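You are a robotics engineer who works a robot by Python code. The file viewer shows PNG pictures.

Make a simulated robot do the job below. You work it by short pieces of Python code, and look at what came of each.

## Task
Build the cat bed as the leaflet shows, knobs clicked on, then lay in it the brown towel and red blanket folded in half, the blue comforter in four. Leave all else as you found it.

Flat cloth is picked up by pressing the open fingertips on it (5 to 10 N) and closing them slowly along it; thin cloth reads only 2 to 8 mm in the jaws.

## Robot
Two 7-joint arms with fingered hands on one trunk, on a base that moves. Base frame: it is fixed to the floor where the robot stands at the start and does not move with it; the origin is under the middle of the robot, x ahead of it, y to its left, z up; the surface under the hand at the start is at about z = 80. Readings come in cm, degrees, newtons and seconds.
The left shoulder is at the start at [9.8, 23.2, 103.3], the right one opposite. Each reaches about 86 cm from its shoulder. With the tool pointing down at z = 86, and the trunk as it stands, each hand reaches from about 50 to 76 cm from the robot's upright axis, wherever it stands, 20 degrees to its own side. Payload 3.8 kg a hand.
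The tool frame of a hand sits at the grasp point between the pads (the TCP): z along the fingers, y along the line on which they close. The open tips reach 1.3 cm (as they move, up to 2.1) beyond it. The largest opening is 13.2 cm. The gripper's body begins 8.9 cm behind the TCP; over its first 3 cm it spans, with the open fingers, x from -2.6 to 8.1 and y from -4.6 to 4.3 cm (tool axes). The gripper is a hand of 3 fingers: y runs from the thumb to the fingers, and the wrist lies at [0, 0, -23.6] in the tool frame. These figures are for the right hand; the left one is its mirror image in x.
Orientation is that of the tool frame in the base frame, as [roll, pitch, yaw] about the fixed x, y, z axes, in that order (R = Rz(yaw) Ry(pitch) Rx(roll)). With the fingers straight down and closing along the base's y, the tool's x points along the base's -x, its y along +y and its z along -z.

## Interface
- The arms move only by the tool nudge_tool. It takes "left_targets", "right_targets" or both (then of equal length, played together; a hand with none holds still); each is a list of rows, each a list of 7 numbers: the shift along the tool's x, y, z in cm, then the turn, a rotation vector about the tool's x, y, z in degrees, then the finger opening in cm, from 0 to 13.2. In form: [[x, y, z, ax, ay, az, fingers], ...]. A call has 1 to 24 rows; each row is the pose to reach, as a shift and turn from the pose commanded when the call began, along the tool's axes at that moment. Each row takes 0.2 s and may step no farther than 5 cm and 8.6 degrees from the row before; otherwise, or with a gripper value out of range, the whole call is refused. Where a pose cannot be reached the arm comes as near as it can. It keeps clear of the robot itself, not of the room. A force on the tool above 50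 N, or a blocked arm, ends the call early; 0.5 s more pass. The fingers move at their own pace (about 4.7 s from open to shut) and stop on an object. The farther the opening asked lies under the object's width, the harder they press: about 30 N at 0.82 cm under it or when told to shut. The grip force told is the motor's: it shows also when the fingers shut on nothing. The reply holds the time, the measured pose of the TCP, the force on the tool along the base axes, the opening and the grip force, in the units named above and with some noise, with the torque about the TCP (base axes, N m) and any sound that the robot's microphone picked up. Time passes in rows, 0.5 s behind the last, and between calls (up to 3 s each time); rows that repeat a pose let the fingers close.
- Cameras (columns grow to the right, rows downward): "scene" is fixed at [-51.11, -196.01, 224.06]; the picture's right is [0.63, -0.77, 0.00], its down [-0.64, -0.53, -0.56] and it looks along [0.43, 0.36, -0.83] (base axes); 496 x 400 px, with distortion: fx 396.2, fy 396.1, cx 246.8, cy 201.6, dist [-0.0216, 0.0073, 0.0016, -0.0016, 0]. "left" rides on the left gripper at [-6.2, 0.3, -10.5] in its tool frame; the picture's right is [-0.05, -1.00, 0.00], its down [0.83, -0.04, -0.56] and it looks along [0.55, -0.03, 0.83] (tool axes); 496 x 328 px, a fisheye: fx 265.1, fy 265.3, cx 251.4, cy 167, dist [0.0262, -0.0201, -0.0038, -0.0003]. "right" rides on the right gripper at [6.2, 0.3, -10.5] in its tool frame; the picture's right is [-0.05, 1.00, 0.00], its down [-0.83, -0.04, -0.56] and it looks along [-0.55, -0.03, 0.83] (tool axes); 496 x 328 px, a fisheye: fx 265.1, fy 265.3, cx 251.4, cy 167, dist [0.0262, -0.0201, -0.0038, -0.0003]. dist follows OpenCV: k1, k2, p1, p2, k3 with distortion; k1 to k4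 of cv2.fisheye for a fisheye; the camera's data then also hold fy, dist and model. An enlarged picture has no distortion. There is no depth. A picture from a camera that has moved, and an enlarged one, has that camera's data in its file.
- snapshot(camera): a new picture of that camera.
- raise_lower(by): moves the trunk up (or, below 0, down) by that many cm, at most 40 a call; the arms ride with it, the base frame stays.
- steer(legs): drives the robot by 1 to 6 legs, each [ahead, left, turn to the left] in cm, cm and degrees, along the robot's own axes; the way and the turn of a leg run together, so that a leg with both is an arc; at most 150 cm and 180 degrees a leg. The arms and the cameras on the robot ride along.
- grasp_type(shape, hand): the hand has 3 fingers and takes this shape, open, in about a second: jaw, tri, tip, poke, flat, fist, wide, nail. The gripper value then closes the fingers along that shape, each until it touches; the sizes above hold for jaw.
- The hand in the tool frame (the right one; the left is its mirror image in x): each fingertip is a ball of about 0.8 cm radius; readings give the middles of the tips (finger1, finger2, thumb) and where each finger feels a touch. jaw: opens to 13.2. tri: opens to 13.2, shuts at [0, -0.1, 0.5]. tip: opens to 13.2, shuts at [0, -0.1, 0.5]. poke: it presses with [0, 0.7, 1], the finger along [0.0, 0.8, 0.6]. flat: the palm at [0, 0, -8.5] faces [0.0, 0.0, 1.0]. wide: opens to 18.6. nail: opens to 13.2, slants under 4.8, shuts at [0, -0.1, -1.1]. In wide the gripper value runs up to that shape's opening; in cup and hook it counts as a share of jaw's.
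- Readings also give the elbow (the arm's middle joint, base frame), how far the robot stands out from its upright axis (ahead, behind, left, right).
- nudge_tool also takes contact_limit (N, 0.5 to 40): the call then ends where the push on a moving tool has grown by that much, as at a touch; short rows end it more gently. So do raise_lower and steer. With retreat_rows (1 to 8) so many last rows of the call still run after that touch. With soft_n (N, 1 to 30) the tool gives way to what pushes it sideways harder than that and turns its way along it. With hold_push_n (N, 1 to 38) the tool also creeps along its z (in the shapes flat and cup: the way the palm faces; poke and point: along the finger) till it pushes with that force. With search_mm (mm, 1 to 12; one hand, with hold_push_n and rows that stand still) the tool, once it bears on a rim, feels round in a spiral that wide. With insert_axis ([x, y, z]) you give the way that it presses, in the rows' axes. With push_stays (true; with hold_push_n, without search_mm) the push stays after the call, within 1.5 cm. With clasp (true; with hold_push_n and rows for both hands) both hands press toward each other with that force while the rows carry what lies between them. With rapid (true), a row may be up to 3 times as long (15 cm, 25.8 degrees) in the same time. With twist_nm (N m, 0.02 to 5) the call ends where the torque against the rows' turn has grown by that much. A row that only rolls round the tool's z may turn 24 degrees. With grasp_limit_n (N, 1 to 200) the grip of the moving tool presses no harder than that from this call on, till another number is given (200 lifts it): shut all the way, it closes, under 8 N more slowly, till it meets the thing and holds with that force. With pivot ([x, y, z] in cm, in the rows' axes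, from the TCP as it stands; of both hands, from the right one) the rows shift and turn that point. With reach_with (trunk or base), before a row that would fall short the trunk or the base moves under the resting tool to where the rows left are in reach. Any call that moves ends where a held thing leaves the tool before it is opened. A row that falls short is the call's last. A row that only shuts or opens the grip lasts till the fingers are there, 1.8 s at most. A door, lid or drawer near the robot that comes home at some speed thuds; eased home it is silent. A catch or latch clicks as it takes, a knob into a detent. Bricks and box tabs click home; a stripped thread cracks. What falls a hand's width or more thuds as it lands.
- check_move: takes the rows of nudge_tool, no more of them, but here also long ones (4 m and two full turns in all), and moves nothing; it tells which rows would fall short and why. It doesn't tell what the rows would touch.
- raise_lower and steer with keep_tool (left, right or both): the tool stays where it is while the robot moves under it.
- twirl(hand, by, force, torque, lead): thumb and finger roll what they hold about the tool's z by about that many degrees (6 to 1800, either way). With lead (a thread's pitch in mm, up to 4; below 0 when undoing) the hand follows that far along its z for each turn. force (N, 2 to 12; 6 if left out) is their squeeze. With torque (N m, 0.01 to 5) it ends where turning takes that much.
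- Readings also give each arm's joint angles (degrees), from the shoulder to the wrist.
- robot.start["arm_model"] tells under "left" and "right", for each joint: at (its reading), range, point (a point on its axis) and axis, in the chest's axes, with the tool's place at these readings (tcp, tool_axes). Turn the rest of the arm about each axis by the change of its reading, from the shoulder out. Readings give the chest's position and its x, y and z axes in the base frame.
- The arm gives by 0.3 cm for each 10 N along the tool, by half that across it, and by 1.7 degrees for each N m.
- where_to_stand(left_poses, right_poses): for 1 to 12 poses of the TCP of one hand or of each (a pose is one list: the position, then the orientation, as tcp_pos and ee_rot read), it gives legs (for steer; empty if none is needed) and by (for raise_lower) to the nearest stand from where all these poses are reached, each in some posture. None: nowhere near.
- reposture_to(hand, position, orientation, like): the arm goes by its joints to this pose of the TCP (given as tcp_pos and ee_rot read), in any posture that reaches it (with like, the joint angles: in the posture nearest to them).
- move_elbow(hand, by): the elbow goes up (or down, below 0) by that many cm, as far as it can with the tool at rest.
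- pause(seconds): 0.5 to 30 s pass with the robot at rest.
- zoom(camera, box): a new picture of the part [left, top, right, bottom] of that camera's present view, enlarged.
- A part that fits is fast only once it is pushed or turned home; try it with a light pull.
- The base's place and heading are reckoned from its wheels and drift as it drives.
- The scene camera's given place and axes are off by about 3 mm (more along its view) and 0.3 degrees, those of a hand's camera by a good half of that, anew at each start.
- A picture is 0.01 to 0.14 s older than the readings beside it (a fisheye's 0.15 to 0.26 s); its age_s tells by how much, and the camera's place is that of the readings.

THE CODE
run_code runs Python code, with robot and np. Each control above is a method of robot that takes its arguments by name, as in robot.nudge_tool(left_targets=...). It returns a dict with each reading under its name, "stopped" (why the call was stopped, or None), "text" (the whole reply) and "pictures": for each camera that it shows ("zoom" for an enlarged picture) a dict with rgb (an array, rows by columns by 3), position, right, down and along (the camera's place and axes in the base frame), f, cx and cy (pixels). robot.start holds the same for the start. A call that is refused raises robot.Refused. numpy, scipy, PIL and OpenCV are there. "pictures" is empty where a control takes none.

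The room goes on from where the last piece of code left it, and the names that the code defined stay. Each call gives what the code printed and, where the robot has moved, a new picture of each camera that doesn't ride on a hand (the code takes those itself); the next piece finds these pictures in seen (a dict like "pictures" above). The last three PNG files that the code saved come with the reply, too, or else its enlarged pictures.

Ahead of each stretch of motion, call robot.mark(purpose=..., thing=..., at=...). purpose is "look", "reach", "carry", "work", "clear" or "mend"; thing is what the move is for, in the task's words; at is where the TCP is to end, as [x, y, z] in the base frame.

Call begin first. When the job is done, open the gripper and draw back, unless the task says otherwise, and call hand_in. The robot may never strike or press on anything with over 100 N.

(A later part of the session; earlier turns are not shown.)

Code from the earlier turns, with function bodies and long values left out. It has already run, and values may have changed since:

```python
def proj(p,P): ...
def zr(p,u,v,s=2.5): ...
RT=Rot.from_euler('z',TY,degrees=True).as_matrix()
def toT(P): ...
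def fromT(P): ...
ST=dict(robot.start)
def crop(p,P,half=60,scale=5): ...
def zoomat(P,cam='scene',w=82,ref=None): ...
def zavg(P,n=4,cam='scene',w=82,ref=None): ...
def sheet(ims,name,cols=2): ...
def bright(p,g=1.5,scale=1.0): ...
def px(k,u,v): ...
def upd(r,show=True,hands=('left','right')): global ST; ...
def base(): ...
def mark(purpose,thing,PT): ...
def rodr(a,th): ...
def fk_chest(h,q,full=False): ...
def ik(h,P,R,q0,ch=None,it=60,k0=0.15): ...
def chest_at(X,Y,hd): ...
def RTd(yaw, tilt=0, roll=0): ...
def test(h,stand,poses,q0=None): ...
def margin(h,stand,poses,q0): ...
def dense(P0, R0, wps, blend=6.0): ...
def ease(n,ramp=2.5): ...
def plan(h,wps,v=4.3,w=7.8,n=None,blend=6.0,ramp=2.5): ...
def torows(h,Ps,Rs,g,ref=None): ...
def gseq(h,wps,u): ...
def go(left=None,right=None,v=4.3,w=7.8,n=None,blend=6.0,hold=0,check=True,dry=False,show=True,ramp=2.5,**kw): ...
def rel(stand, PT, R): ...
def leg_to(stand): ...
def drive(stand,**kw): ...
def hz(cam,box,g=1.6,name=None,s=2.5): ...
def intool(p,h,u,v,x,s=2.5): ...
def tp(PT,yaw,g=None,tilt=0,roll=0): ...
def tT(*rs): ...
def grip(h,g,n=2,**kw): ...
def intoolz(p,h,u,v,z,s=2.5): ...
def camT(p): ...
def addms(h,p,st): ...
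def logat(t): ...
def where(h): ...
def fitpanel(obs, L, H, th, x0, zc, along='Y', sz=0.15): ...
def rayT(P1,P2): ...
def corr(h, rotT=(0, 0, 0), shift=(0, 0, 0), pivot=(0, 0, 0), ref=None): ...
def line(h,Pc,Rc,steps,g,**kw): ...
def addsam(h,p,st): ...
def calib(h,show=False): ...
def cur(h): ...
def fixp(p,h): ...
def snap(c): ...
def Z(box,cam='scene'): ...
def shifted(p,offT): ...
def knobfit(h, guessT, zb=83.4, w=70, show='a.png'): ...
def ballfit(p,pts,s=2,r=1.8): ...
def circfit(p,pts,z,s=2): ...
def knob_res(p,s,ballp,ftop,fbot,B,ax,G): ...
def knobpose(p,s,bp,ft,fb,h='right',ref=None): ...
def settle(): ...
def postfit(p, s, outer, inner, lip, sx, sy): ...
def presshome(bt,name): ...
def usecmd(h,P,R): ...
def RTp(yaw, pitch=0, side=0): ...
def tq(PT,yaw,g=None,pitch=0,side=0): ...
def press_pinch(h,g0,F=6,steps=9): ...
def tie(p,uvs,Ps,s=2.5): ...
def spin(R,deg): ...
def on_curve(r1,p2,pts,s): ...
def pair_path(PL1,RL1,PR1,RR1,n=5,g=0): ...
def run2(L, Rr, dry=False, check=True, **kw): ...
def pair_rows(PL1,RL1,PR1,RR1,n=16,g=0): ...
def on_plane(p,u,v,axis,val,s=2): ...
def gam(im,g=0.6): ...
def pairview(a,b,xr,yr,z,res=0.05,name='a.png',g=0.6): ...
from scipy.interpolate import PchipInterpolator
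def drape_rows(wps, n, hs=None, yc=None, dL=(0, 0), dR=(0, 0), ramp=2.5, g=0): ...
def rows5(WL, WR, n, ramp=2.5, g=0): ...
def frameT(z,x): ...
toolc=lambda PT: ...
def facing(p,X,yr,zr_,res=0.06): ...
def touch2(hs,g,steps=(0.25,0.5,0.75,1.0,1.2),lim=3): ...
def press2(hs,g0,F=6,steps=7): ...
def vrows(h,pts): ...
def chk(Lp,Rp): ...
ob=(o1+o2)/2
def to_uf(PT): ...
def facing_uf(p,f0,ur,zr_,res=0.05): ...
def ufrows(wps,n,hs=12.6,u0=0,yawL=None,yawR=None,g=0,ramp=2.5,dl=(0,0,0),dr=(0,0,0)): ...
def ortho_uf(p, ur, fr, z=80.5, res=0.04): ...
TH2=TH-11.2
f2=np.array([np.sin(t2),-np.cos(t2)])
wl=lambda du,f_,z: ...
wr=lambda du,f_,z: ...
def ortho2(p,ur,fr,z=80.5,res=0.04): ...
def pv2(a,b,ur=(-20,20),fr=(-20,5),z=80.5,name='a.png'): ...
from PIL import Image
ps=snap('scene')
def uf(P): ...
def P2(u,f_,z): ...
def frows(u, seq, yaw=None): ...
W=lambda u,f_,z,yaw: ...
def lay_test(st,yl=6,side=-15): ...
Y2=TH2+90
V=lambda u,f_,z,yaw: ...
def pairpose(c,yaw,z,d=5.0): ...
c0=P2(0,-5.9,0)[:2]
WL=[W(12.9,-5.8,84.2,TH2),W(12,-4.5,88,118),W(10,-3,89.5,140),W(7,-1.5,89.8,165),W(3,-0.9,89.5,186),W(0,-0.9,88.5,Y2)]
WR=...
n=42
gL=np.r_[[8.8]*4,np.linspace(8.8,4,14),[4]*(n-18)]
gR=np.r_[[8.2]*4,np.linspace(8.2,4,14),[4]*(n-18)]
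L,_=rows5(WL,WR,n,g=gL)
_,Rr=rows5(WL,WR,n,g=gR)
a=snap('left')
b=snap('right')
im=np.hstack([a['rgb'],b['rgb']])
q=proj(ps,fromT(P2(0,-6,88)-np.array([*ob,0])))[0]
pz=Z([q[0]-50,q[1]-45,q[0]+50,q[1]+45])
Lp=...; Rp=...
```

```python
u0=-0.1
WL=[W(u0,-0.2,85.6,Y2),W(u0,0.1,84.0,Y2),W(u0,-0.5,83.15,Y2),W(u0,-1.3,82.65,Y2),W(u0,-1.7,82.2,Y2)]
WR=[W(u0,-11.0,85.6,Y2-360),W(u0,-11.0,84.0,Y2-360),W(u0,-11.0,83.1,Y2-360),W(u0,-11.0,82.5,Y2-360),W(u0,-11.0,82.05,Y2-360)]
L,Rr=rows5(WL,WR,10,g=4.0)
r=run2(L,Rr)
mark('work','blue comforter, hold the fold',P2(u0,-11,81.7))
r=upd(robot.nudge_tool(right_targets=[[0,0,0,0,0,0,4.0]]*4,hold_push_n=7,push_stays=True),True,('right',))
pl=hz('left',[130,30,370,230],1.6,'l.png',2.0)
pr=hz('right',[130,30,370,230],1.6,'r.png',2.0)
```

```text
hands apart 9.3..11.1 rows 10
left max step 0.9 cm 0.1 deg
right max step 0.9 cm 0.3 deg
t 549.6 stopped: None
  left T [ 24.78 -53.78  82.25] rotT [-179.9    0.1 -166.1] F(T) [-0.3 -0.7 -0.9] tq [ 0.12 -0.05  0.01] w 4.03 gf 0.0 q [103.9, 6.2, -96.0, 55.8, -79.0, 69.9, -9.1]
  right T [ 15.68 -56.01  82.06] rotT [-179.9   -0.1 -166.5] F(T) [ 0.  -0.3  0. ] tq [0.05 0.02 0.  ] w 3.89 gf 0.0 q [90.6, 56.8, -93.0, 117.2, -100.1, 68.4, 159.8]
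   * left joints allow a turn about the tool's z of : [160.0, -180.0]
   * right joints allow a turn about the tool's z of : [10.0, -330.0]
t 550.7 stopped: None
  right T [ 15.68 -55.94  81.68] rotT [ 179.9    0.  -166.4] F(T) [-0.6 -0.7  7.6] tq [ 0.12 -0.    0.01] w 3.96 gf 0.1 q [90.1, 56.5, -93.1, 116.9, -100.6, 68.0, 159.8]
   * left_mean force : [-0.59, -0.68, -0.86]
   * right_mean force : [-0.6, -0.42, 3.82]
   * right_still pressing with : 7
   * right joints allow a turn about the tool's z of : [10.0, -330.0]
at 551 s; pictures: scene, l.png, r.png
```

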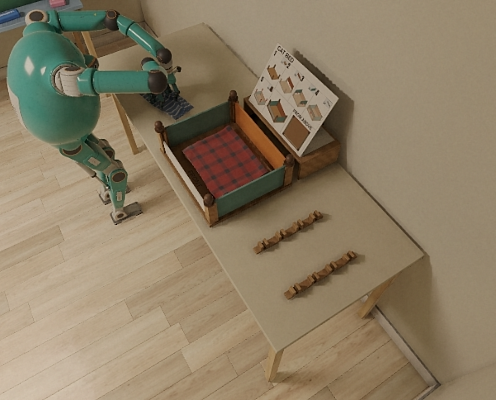

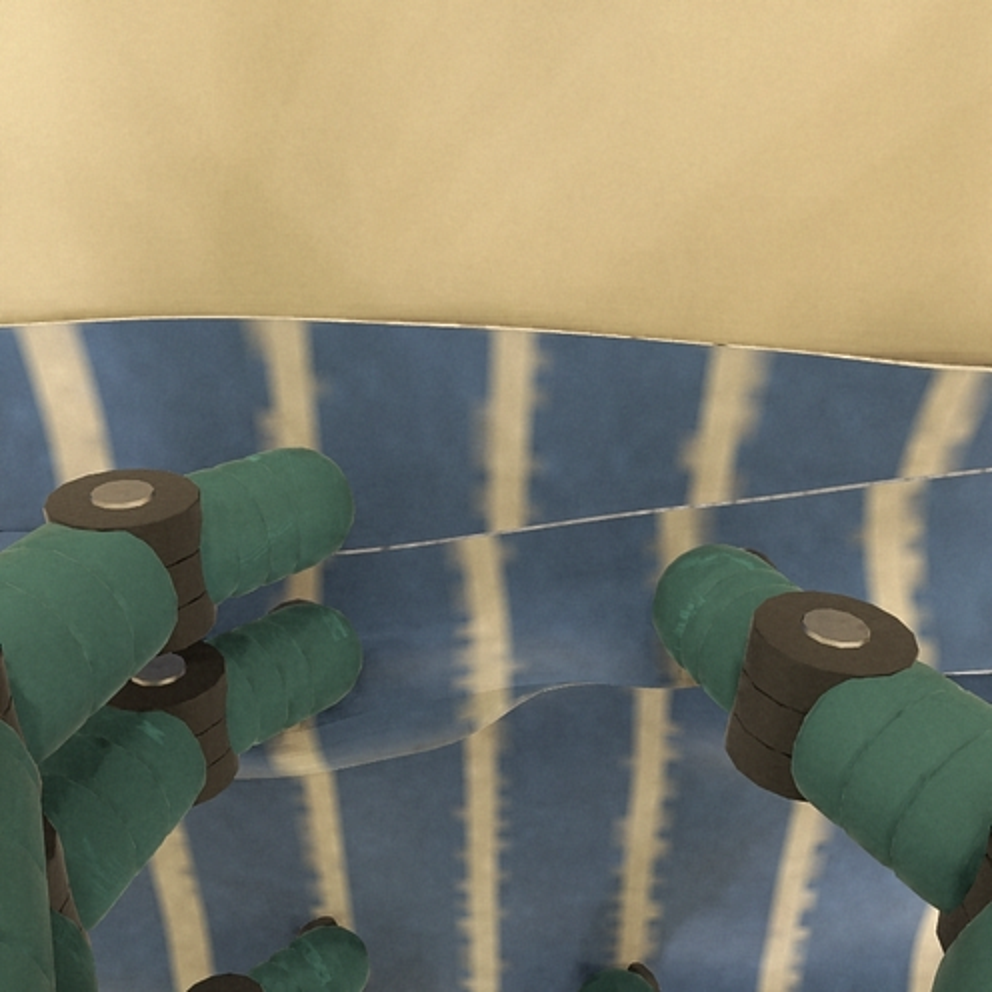

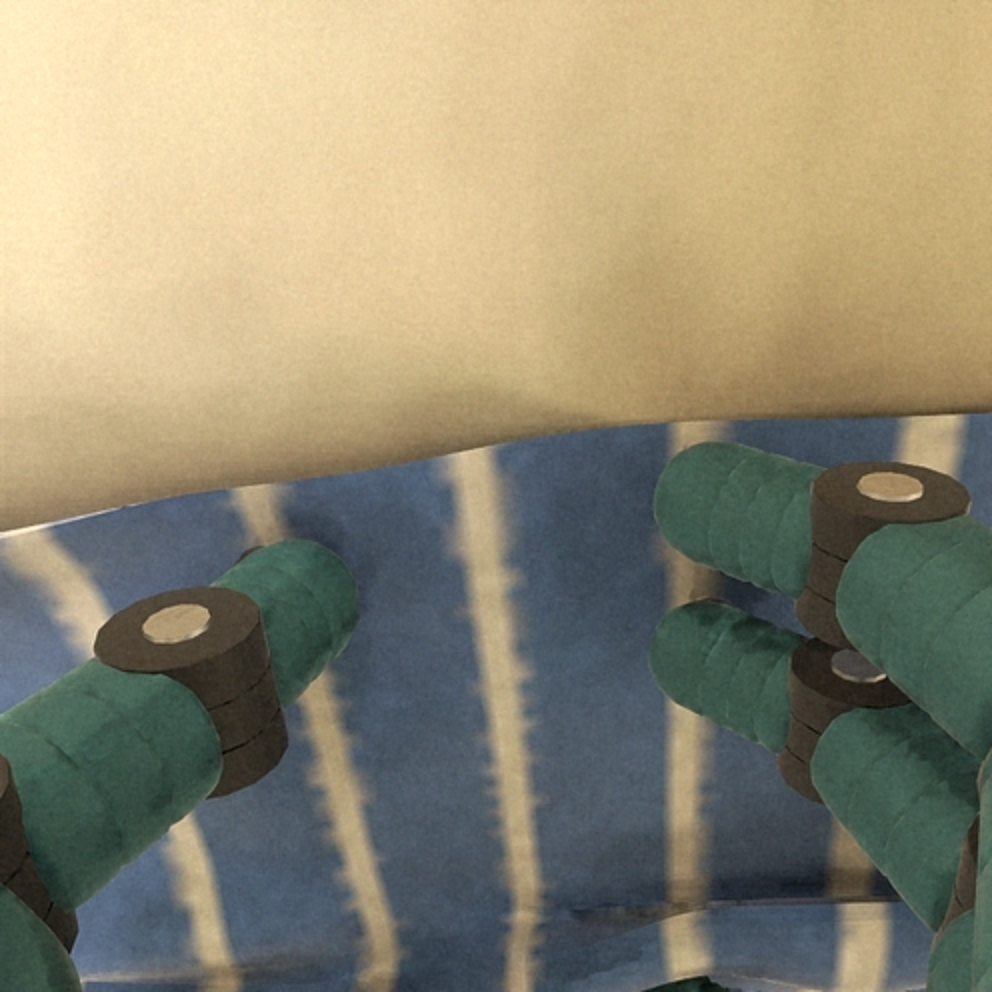

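```python
mark('work','blue comforter hem',P2(u0,0.3,81.8))
P0,R0=cur('left'); dl=R0.T@(RT@np.array([*f2,0])); print(dl.round(2))
ss=[0,0,0,0.3,0.7,1.1,1.5,1.8,2.0]
r=upd(robot.nudge_tool(left_targets=[[float(dl[0]*s_),float(dl[1]*s_),0,0,0,0,4.0] for s_ in ss],hold_push_n=2.5))
print(uf(toT(cur('left')[0])),uf(toT(cur('right')[0])))
pl=hz('left',[110,20,390,250],1.6,'l.png',2.0)
pr=hz('right',[110,60,390,290],1.6,'r.png',2.0)
```

```text
[-1. -0.  0.]
t 553.0 stopped: None
  left T [ 26.54 -53.37  81.93] rotT [-179.9   -0.2 -166. ] F(T) [-2.6 -1.6  3.8] tq [0.29 0.02 0.07] w 4.03 gf 0.1 q [102.7, 4.2, -95.4, 48.6, -78.2, 71.1, -14.4]
  right T [ 15.69 -55.95  81.7 ] rotT [ 179.8    0.2 -166.5] F(T) [ 0.3 -1.2  8.1] tq [ 0.21 -0.02 -0.02] w 3.98 gf 0.1 q [90.0, 56.7, -93.0, 117.0, -100.8, 67.9, 159.9]
   * right_still pressing with : 7
   * left joints allow a turn about the tool's z of : [150.0, -190.0]
[-0.15  0.17 81.93] [ -0.07 -10.98  81.7 ]
at 553 s; pictures: scene, l.png, r.png
```

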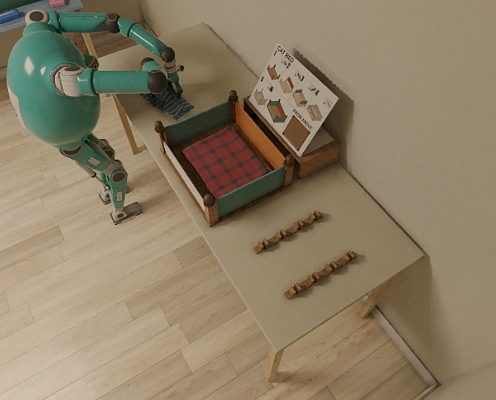

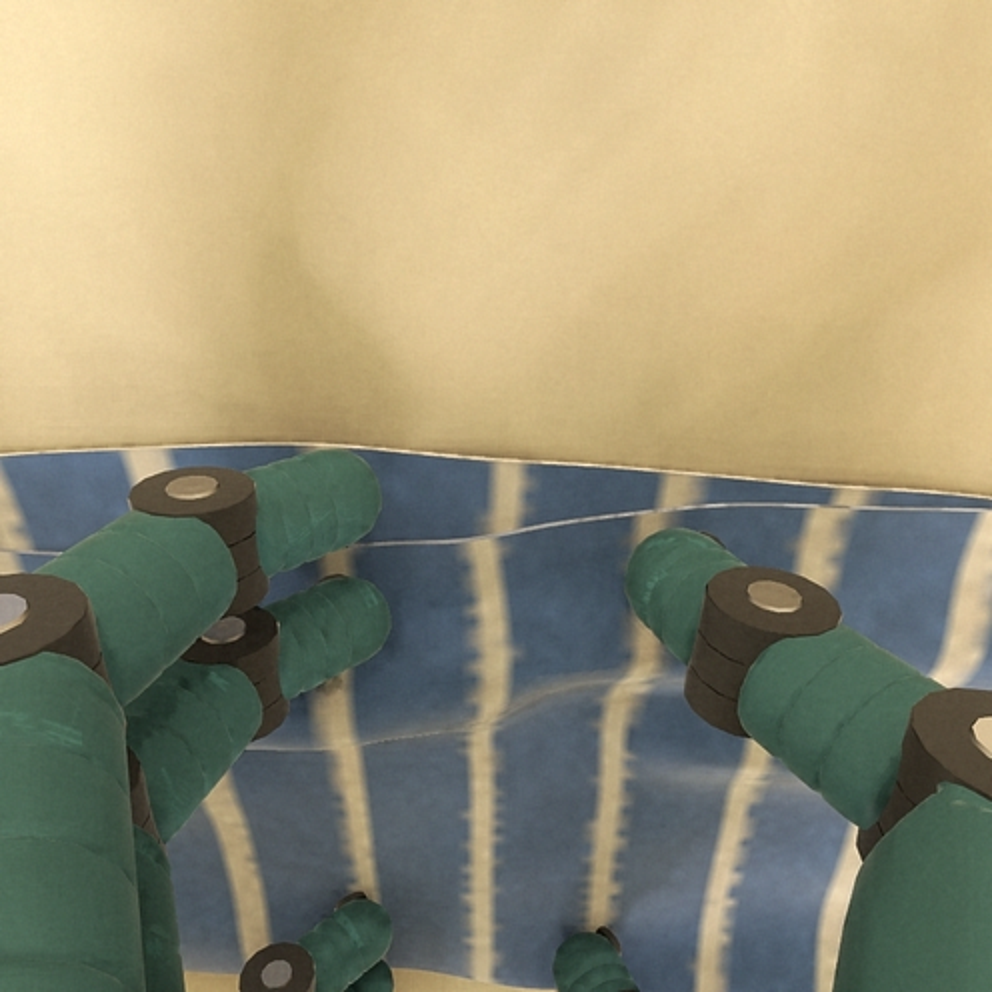

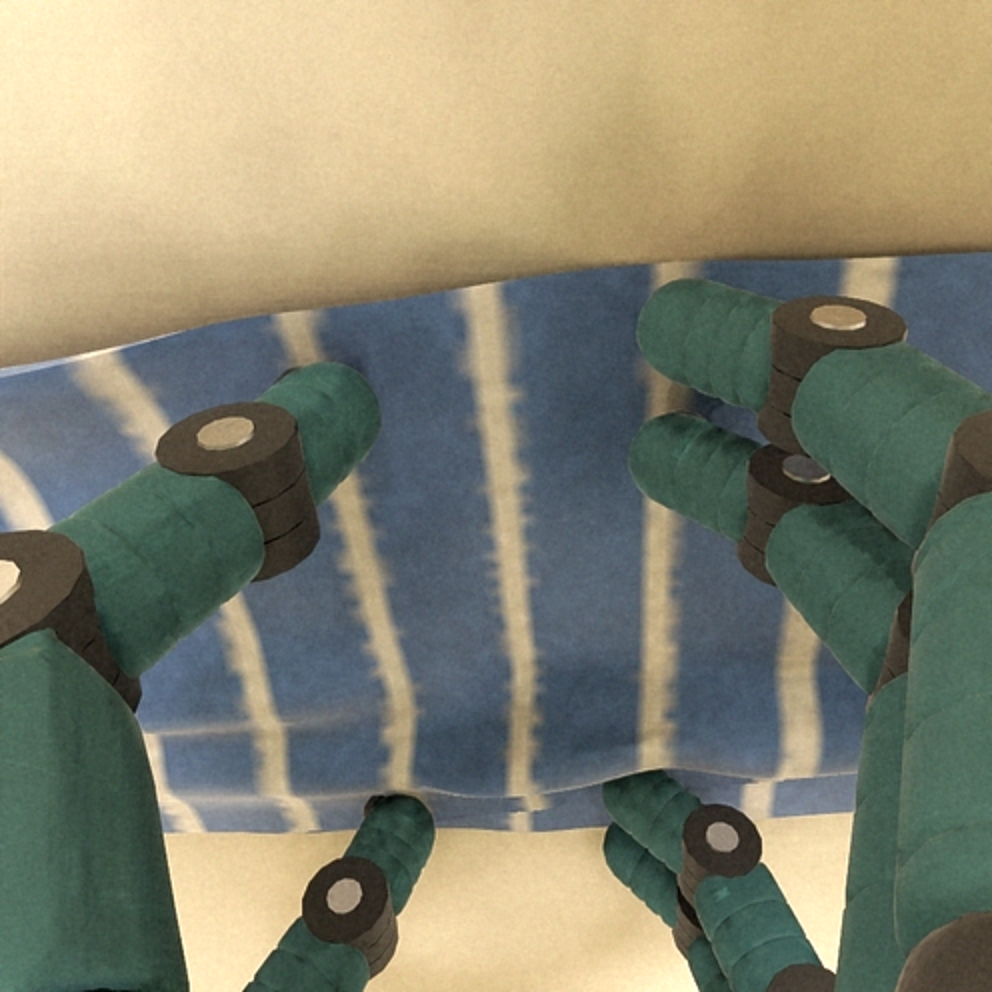

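```python
mark('work','blue comforter, pinch the middle',P2(u0,0.2,81.7))
r=press2(['left','right'],4.0,F=6,steps=8)
pl=hz('left',[110,20,390,250],1.6,'l.png',2.0)
pr=hz('right',[110,20,390,250],1.6,'r.png',2.0)
q=proj(ps,fromT(P2(0,-6,82)-np.array([*ob,0])))[0]
pz=Z([q[0]-40,q[1]-34,q[0]+40,q[1]+34]); bright(pz,1.7,2).save('s.png')
```

```text
t 558.9 stopped: None
  left T [ 26.7  -53.28  81.61] rotT [-179.7    0.2 -166.1] F(T) [-0.3 -1.3  3.8] tq [ 0.15 -0.1   0.  ] w 1.08 gf 30.5 q [102.5, 4.3, -95.6, 48.7, -78.6, 70.5, -14.3]
  right T [ 15.7  -55.98  81.39] rotT [-179.9    0.  -166.4] F(T) [ 0.1 -0.4  4.4] tq [0.04 0.01 0.02] w 0.94 gf 30.0 q [89.6, 56.3, -93.0, 116.6, -101.1, 68.2, 159.9]
   * left_mean force : [-1.25, -0.29, 5.48]
   * right_mean force : [-0.03, -0.48, 5.7]
   * left joints allow a turn about the tool's z of : [150.0, -190.0]
   * right joints allow a turn about the tool's z of : [10.0, -330.0]
[[-1.15, 0.94, 0.31], [1.22, 0.88, 0.13], [0.07, -0.77, 0.1]]
[[1.18, 0.64, 0.19], [-1.18, 0.74, 0.16], [0.03, -0.64, 0.0]]
at 559 s; pictures: scene, l.png, r.png, s.png
```

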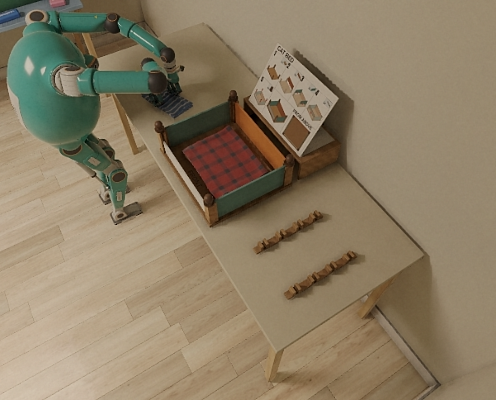

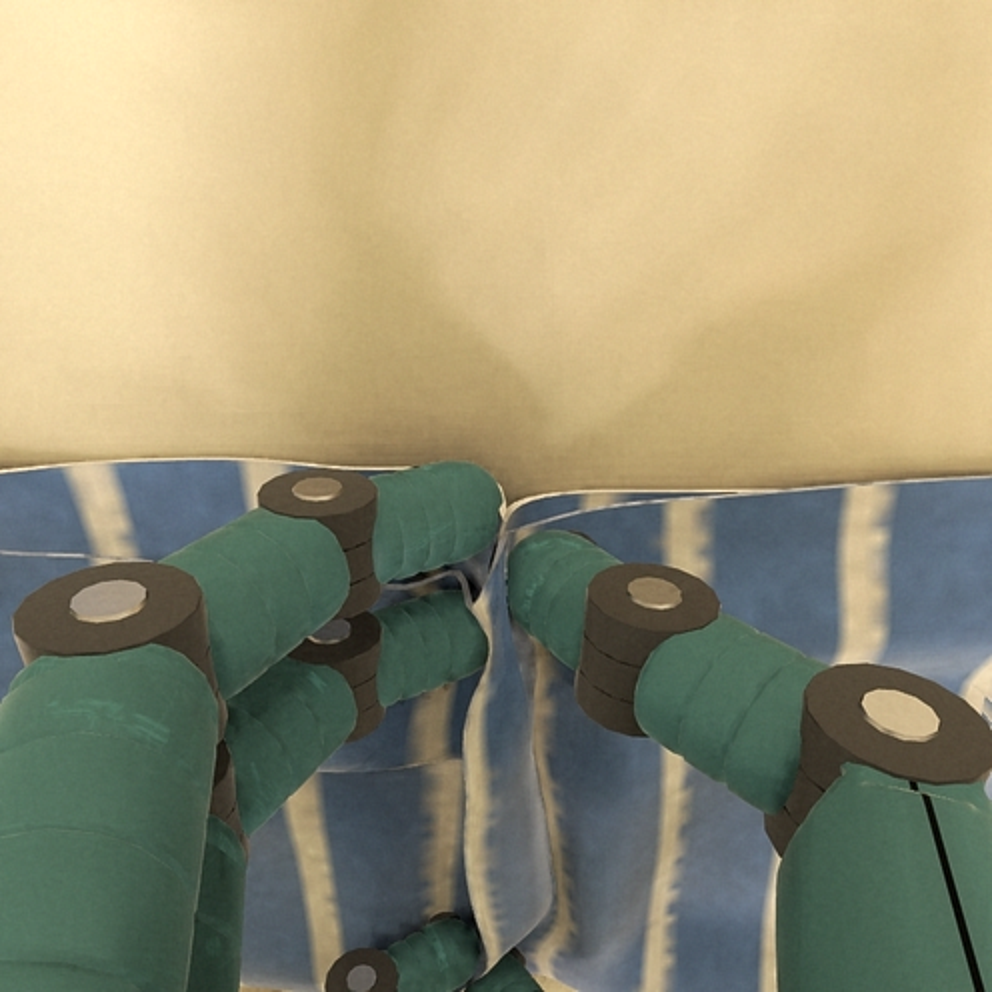

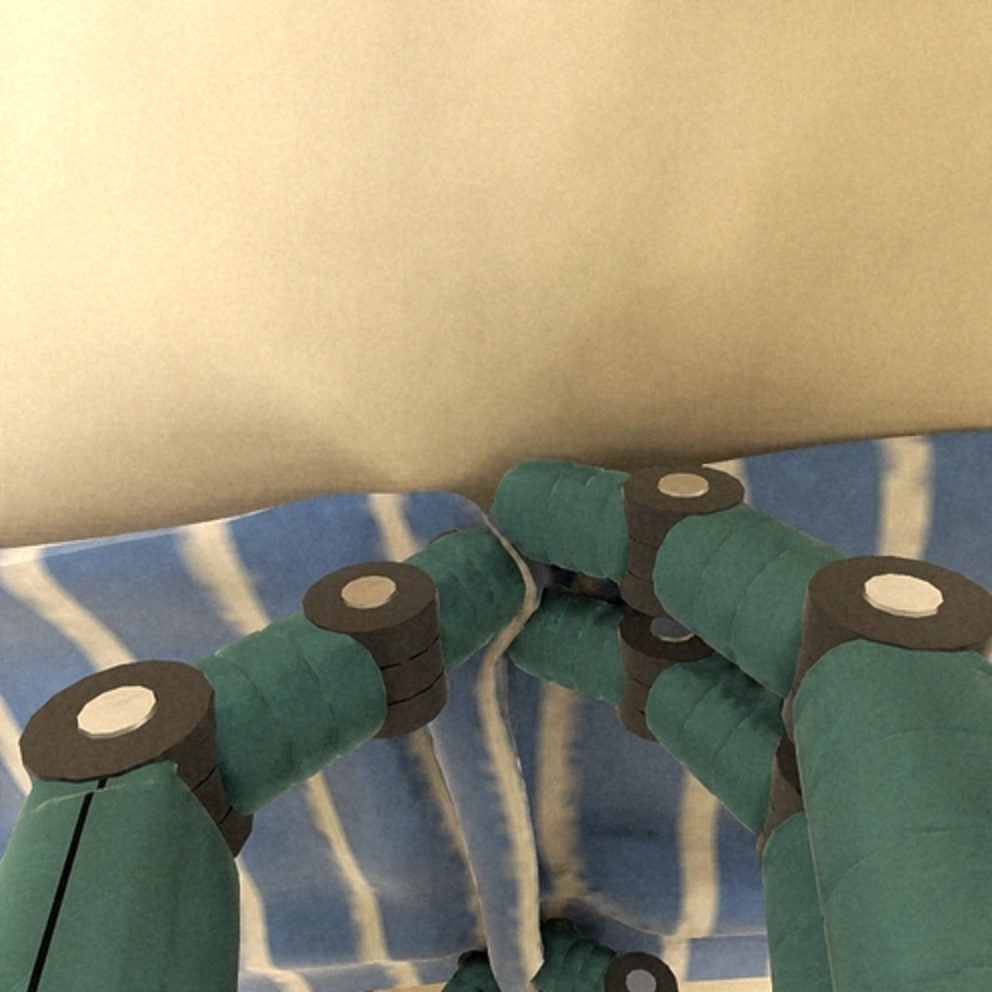

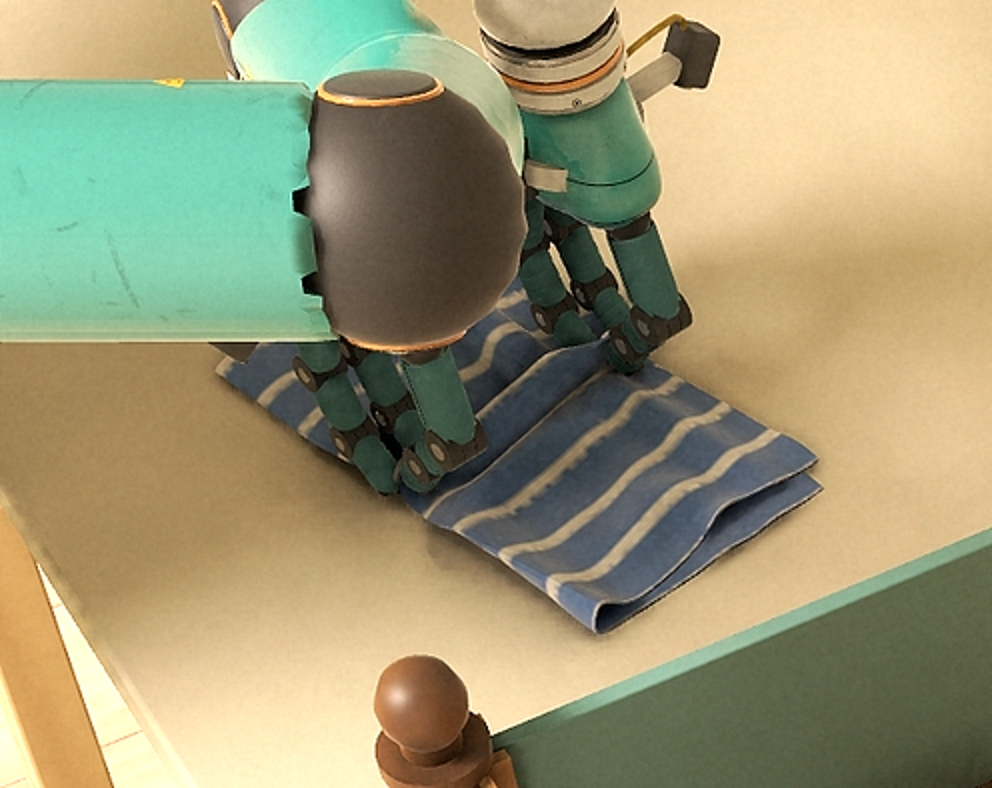

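```python
PL=toT(cur('left')[0]); PR=toT(cur('right')[0]); D2=np.linalg.norm((PL-PR)[:2])/2; print(PL,PR,D2)
def duo(wps,n,ramp=2.5,g=0,d=None):
    # waypoints of the pair's middle: (X,Y,z,pitch,yaw); the start is the present pose
    d=d or D2
    PL=toT(cur('left')[0]); PR=toT(cur('right')[0]); m=(PL+PR)/2; e=PL-PR
    y0=np.degrees(np.arctan2(e[1],e[0]))+180; zt=(RT.T@cur('left')[1])[:,2]; p0=np.degrees(np.arctan2(zt[0],-zt[2]))
    x=np.array([[*m,p0,y0]]+[list(w) for w in wps],float)
    sN=np.r_[0,np.cumsum(np.linalg.norm(np.diff(x[:,:3],axis=0),axis=1)+0.15*np.abs(np.diff(x[:,3:],axis=0)).sum(1))]
    Q=PchipInterpolator(sN,x)(np.clip(ease(n,ramp),0,1)*sN[-1]); gs=np.broadcast_to(g,(n,)); L=[];Rr=[]
    for q,gg in zip(Q,gs):
        e=np.array([np.cos(np.radians(q[4]-180)),np.sin(np.radians(q[4]-180)),0])
        L.append((fromT(q[:3]+d*e),RTp(q[4],q[3]),float(gg))); Rr.append((fromT(q[:3]-d*e),RTp(q[4],q[3]),float(gg)))
    return L,Rr
m=(PL+PR)/2
wps=[(m[0],m[1],88,0,Y2),(m[0],m[1],97,0,Y2+2),(m[0]+2,m[1]+1.5,105,0,220),(m[0]+5.5,m[1]+3.5,110.5,0,252),(m[0]+7.5,m[1]+4.5,112.5,0,272)]
L,Rr=duo(wps,24,ramp=4)
c=run2(L,Rr,dry=True)
st=(-22.8,-101,0)
for h,Y,yw in (('left',-103.6,270),('right',-114.9,-90)):
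    ps_=[('high',np.array([29,Y,112.]),RTp(yw)),('touch',np.array([31,Y,98.]),RTp(yw)),('end',np.array([18,Y,86.]),RTp(yw,20)),('out',np.array([14,Y,104.]),RTp(yw,20))]
    print(h); test(h,st,ps_,ST[h+'_joint angles'][:6]+[70])
```

```text
[ 26.68 -53.3   81.63] [ 15.68 -55.99  81.39] 5.663154123383894
hands apart 11.3..11.3 rows 24
left max step 2.3 cm 6.8 deg
right max step 2.3 cm 6.8 deg
CHECK every row is in reach
left fingertips at the last pose, as now bent (base frame): [[55.8, -54.3, 112.0], [55.0, -56.6, 112.1], [57.0, -55.9, 112.2]]
right fingertips at the last pose, as now bent (base frame): [[52.1, -67.4, 112.1], [52.7, -65.1, 112.1], [53.6, -66.6, 112.3]]
left
  high       err 0.00 [131.  29. -96.  60. -55.  90.  55.] elbow [ 10. -81. 134.]
  touch      err 0.00 [ 120.   25. -101.   64.  -61.   76.   57.] elbow [ 13. -81. 127.]
  end        err 0.00 [ 127.   22. -117.  112. -104.   50.  121.] elbow [ 12. -83. 130.]
  out        err 0.00 [141.  38. -99. 120. -80.  65. 107.] elbow [  7. -77. 139.]
right
  high       err 0.00 [128.  54. -96.  80. -60.  90.  49.] elbow [   8. -136.  134.]
  touch      err 0.00 [ 116.   51. -101.   83.  -68.   75.   51.] elbow [  10. -136.  128.]
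  end        err 0.00 [ 113.   55. -116.  131. -122.   58.  110.] elbow [  10. -139.  126.]
  out        err 0.00 [ 140.   69. -108.  139.  -86.   65.   95.] elbow [   1. -142.  138.]
at 559 s; pictures: scene
```

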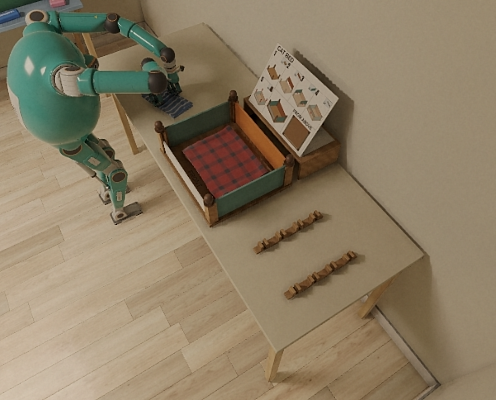

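```python
mark('carry','blue comforter',toT(L[-1][0]))
r=run2(L,Rr)
a=snap('left'); b=snap('right')
im=np.hstack([a['rgb'],b['rgb']])
Image.fromarray(np.clip(im*1.5,0,255).astype(np.uint8)).resize((im.shape[1]*2,im.shape[0]*2),Image.LANCZOS).save('both.png')
mm=(toT(cur('left')[0])+toT(cur('right')[0]))/2
q=proj(ps,fromT(mm-np.array([*ob,6])))[0]
pz=Z([q[0]-42,q[1]-36,q[0]+42,q[1]+36]); bright(pz,1.7,2).save('s.png')
```

```text
hands apart 11.3..11.3 rows 24
left max step 2.3 cm 6.8 deg
right max step 2.3 cm 6.8 deg
t 564.1 stopped: None
  left T [ 28.52 -44.54 112.25] rotT [-179.8    0.2  -88.3] F(T) [-0.5 -0.8 -1.1] tq [ 0.13 -0.07 -0.01] w 1.03 gf 29.7 q [128.2, 26.9, -89.8, 57.8, -60.7, 93.4, 56.4]
  right T [ 28.93 -55.77 112.33] rotT [179.6  -0.1 -88. ] F(T) [ 0.  -0.1 -0.2] tq [ 0.02  0.01 -0.02] w 0.86 gf 29.9 q [112.8, 53.3, -71.4, 79.4, -74.1, 103.1, 53.3]
   * left joints allow a turn about the tool's z of : [230.0, -140.0]
   * right joints allow a turn about the tool's z of : [120.0, -220.0]
at 565 s; pictures: scene, both.png, s.png
```

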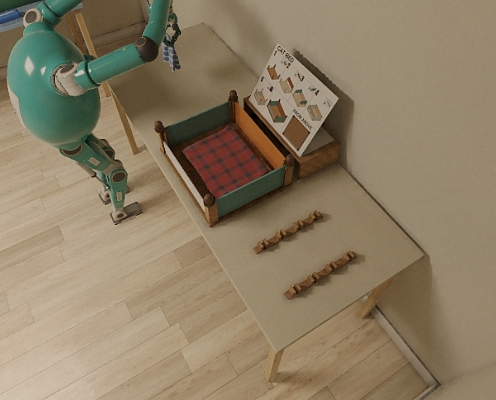

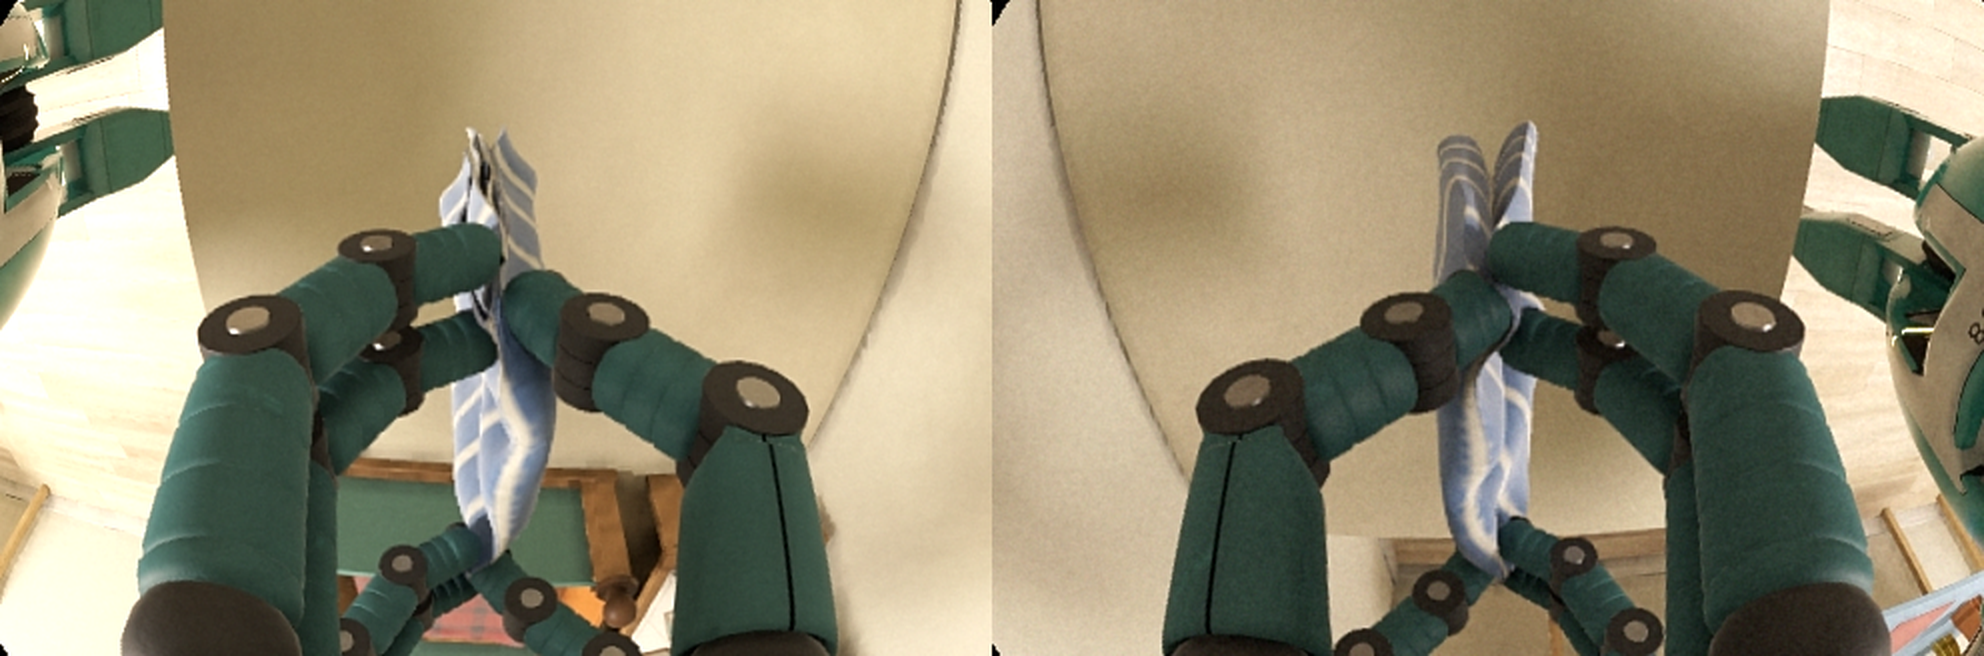

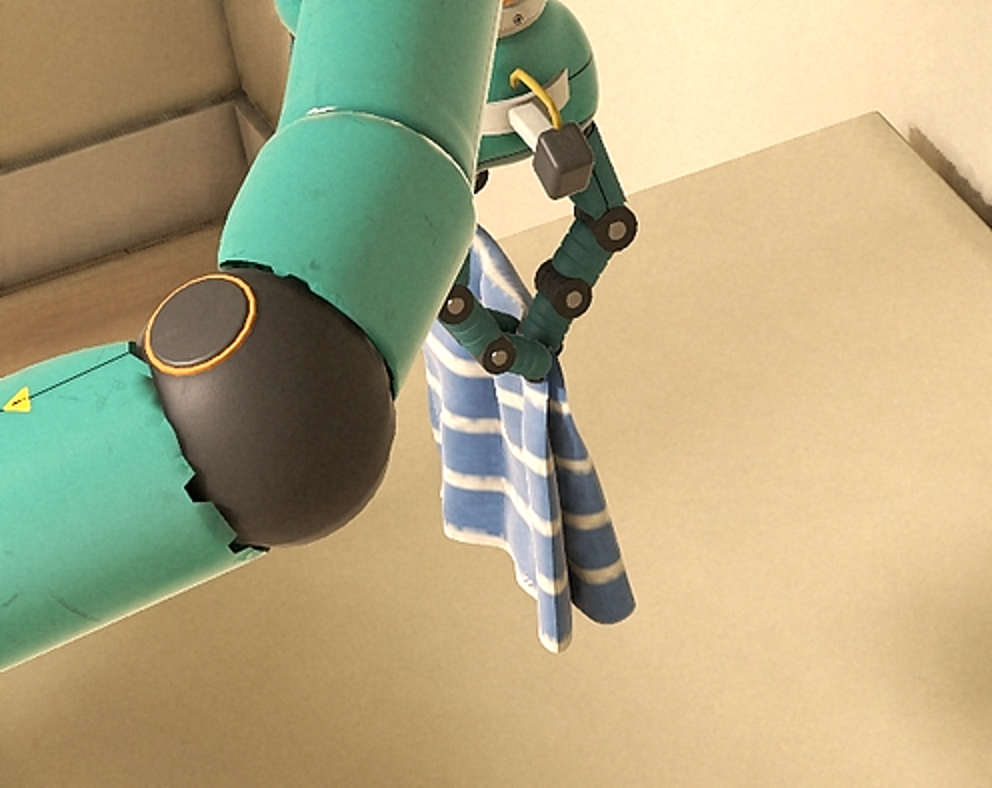

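```python
pl=hz('left',[190,50,310,170],1.3,'l.png',2.0)
pr=hz('right',[190,50,310,170],1.3,'r.png',2.0)
pzh=pz
```

```text
at 565 s; pictures: l.png, r.png
```

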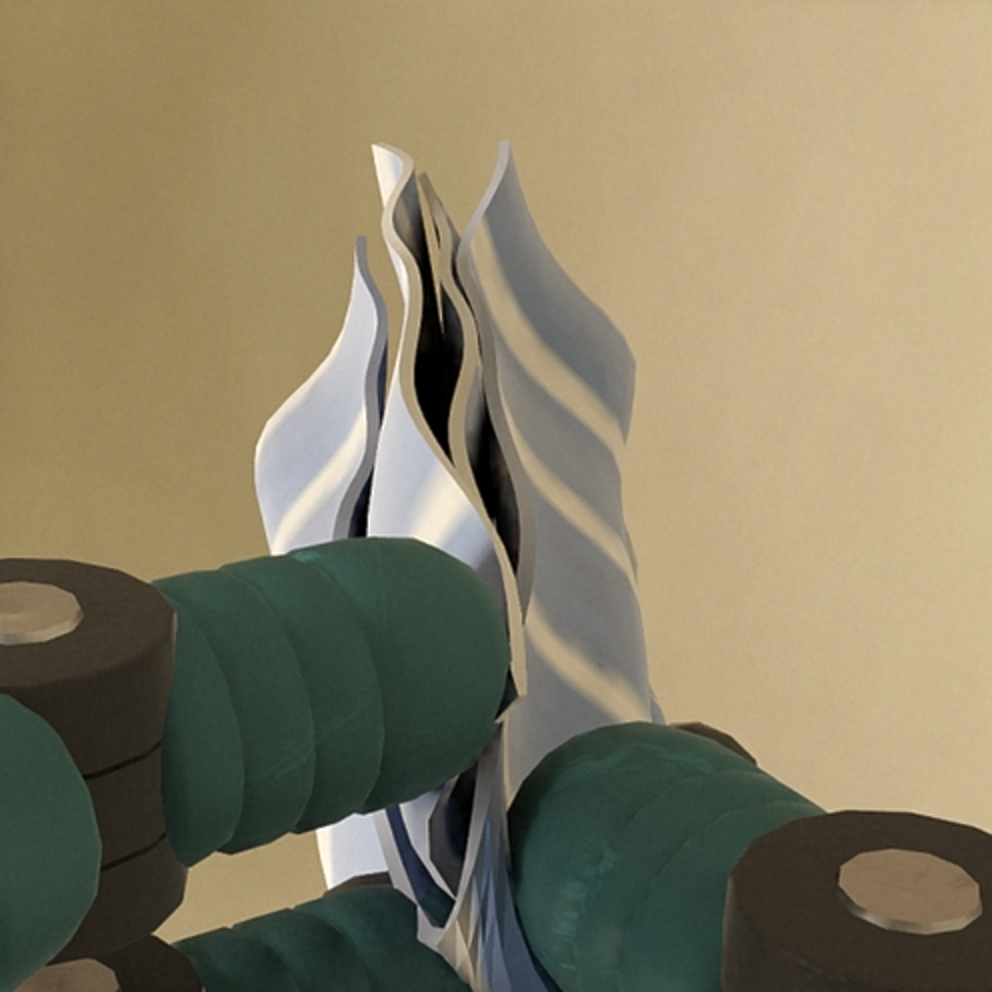

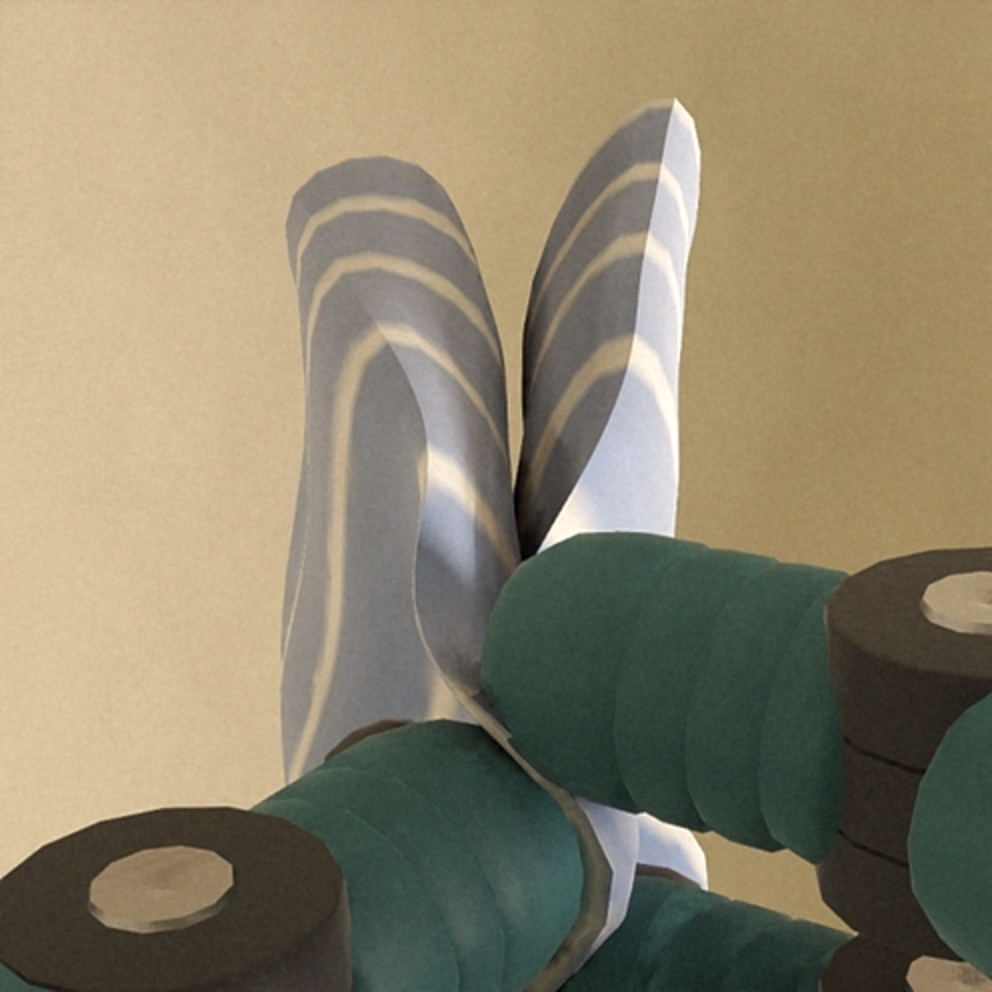

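```python
pS=shifted(pzh,[*ob,0])
print('near tail',tT(zr(pr,680,100,2),zr(pS,556,652,2)))
print('far tail',tT(zr(pr,360,157,2),zr(pS,615,622,2)))
print('tips',tT(zr(pr,560,640,2),zr(pS,537,365,2)), toT(cur('right')[0]))
for u,v in ((362,237),(375,145),(425,175),(505,142)): print(on_plane(pl,u,v,2,98.8))
```

```text
near tail (array([ 26.8 , -57.29,  97.84]), [0.02, 0.02])
far tail (array([ 30.34, -56.63,  97.68]), [0.24, 0.24])
tips (array([ 28.52, -56.86, 111.78]), [0.06, 0.06]) [ 28.9  -55.76 112.31]
[ 26.9 -44.4  98.8]
[ 27.  -43.4  98.8]
[ 27.5 -43.6  98.8]
[ 28.4 -43.2  98.8]
at 565 s; pictures: none, as the robot has not moved
```

```python
stand=(-22.8,-100.2,0)
mark('carry','blue comforter',np.array([29,-103.4,112.3]))
r=drive(stand)
a=snap('left'); b=snap('right')
im=np.hstack([a['rgb'],b['rgb']])
Image.fromarray(np.clip(im*1.5,0,255).astype(np.uint8)).resize((im.shape[1]*2,im.shape[0]*2),Image.LANCZOS).save('both.png')
mm=(toT(cur('left')[0])+toT(cur('right')[0]))/2; print(mm)
q=proj(ps,fromT(mm-np.array([*ob,12])))[0]
pz=Z([q[0]-70,q[1]-60,q[0]+70,q[1]+80]); bright(pz,1.7,2).save('s.png')
```

```text
leg [-0.3, -57.0, -2.0]
t 570.3 stopped: None
  left T [  29.17 -102.1   112.27] rotT [-179.9    0.2  -89.6] F(T) [-0.1 -0.7 -1.1] tq [ 0.1  -0.01 -0.01] w 1.03 gf 29.6 q [128.2, 26.7, -89.9, 57.5, -60.6, 93.5, 56.6]
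  right T [  29.24 -113.35  112.32] rotT [179.7  -0.1 -89.8] F(T) [ 0.2 -0.3 -0.1] tq [ 0.08  0.05 -0.01] w 0.86 gf 29.9 q [112.8, 53.4, -71.4, 79.5, -74.1, 103.1, 53.3]
base (array([-22.48, -99.14]), 0.09999999999999787)
[  29.18 -107.79  112.29]
at 571 s; pictures: scene, both.png, s.png
```

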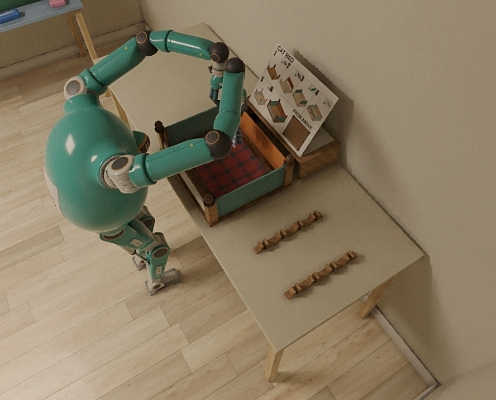

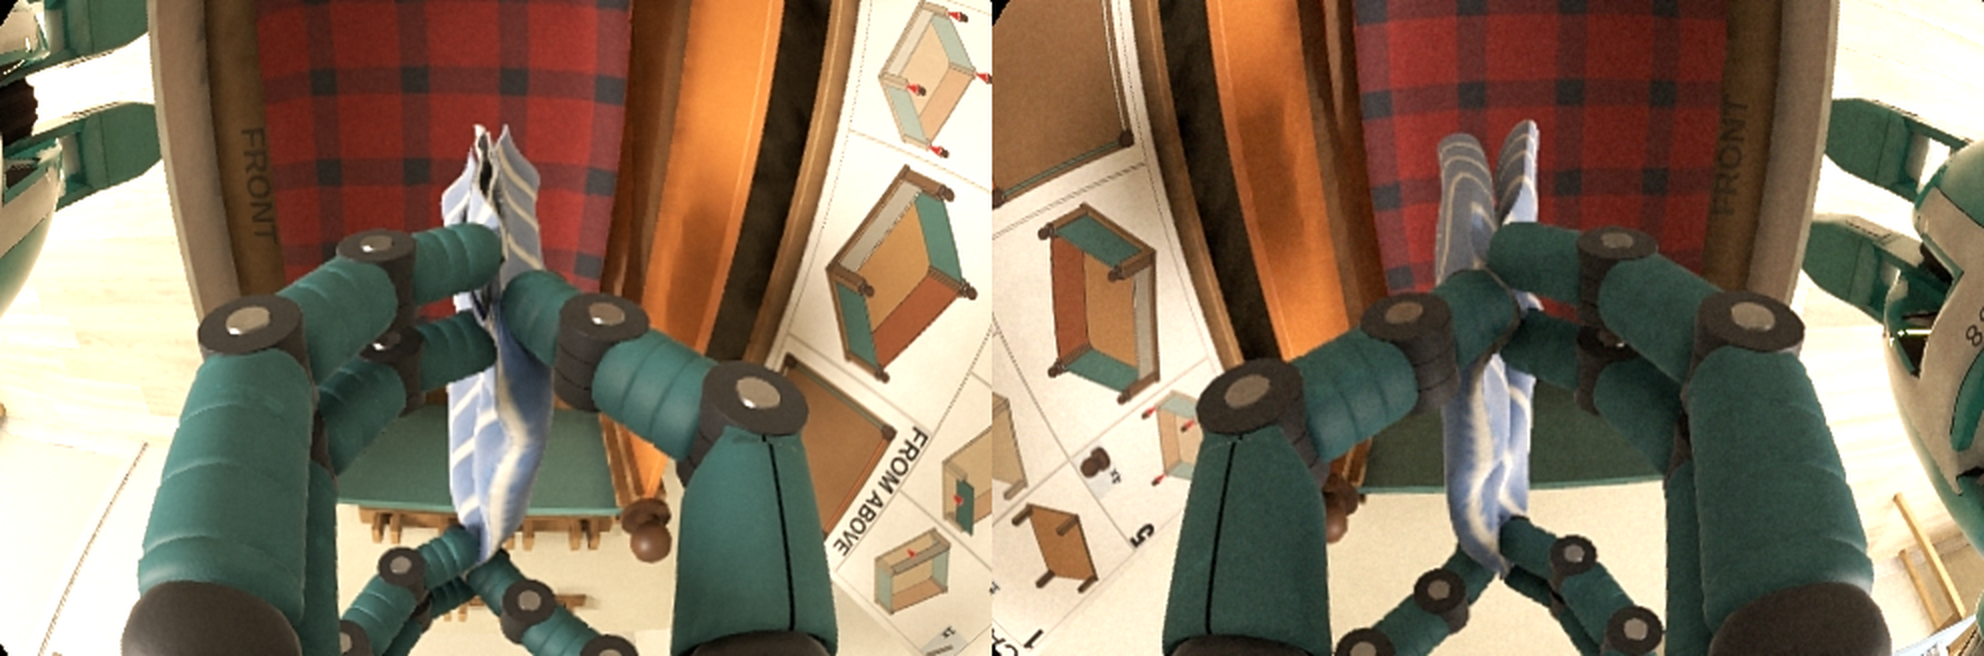

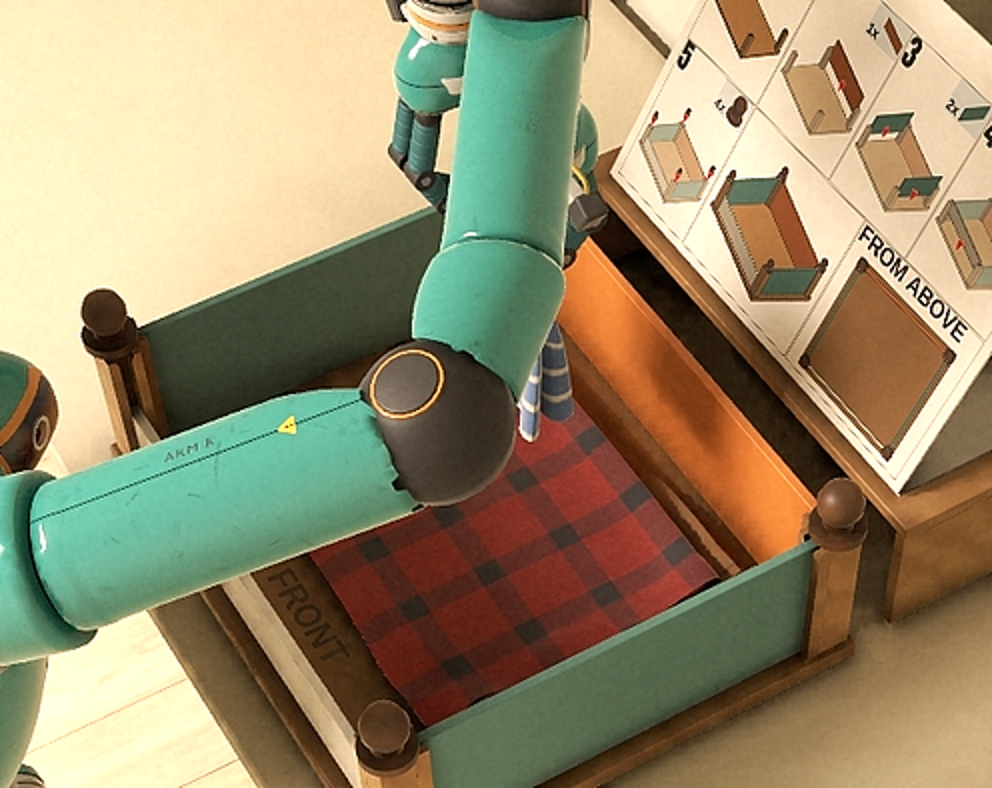

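```python
pairview(a,b,(0,50),(-136,-82),83.8,res=0.08,name='a.png',g=0.7)
print('near tail in scene frame',on_plane(pz,529,441,2,97.84), 'told expected', toT(cur('right')[0])+np.array([-2.1,-1.5,-14.5]))
for uv in ((428,725),(718,578)): print(on_plane(pz,*uv,2,83.8))
```

```text
near tail in scene frame [  27.5 -113.3   97.8] told expected [  27.12 -114.92   97.81]
[  12.3 -123.2   83.8]
[  39.1 -122.8   83.8]
at 571 s; pictures: a.png
```

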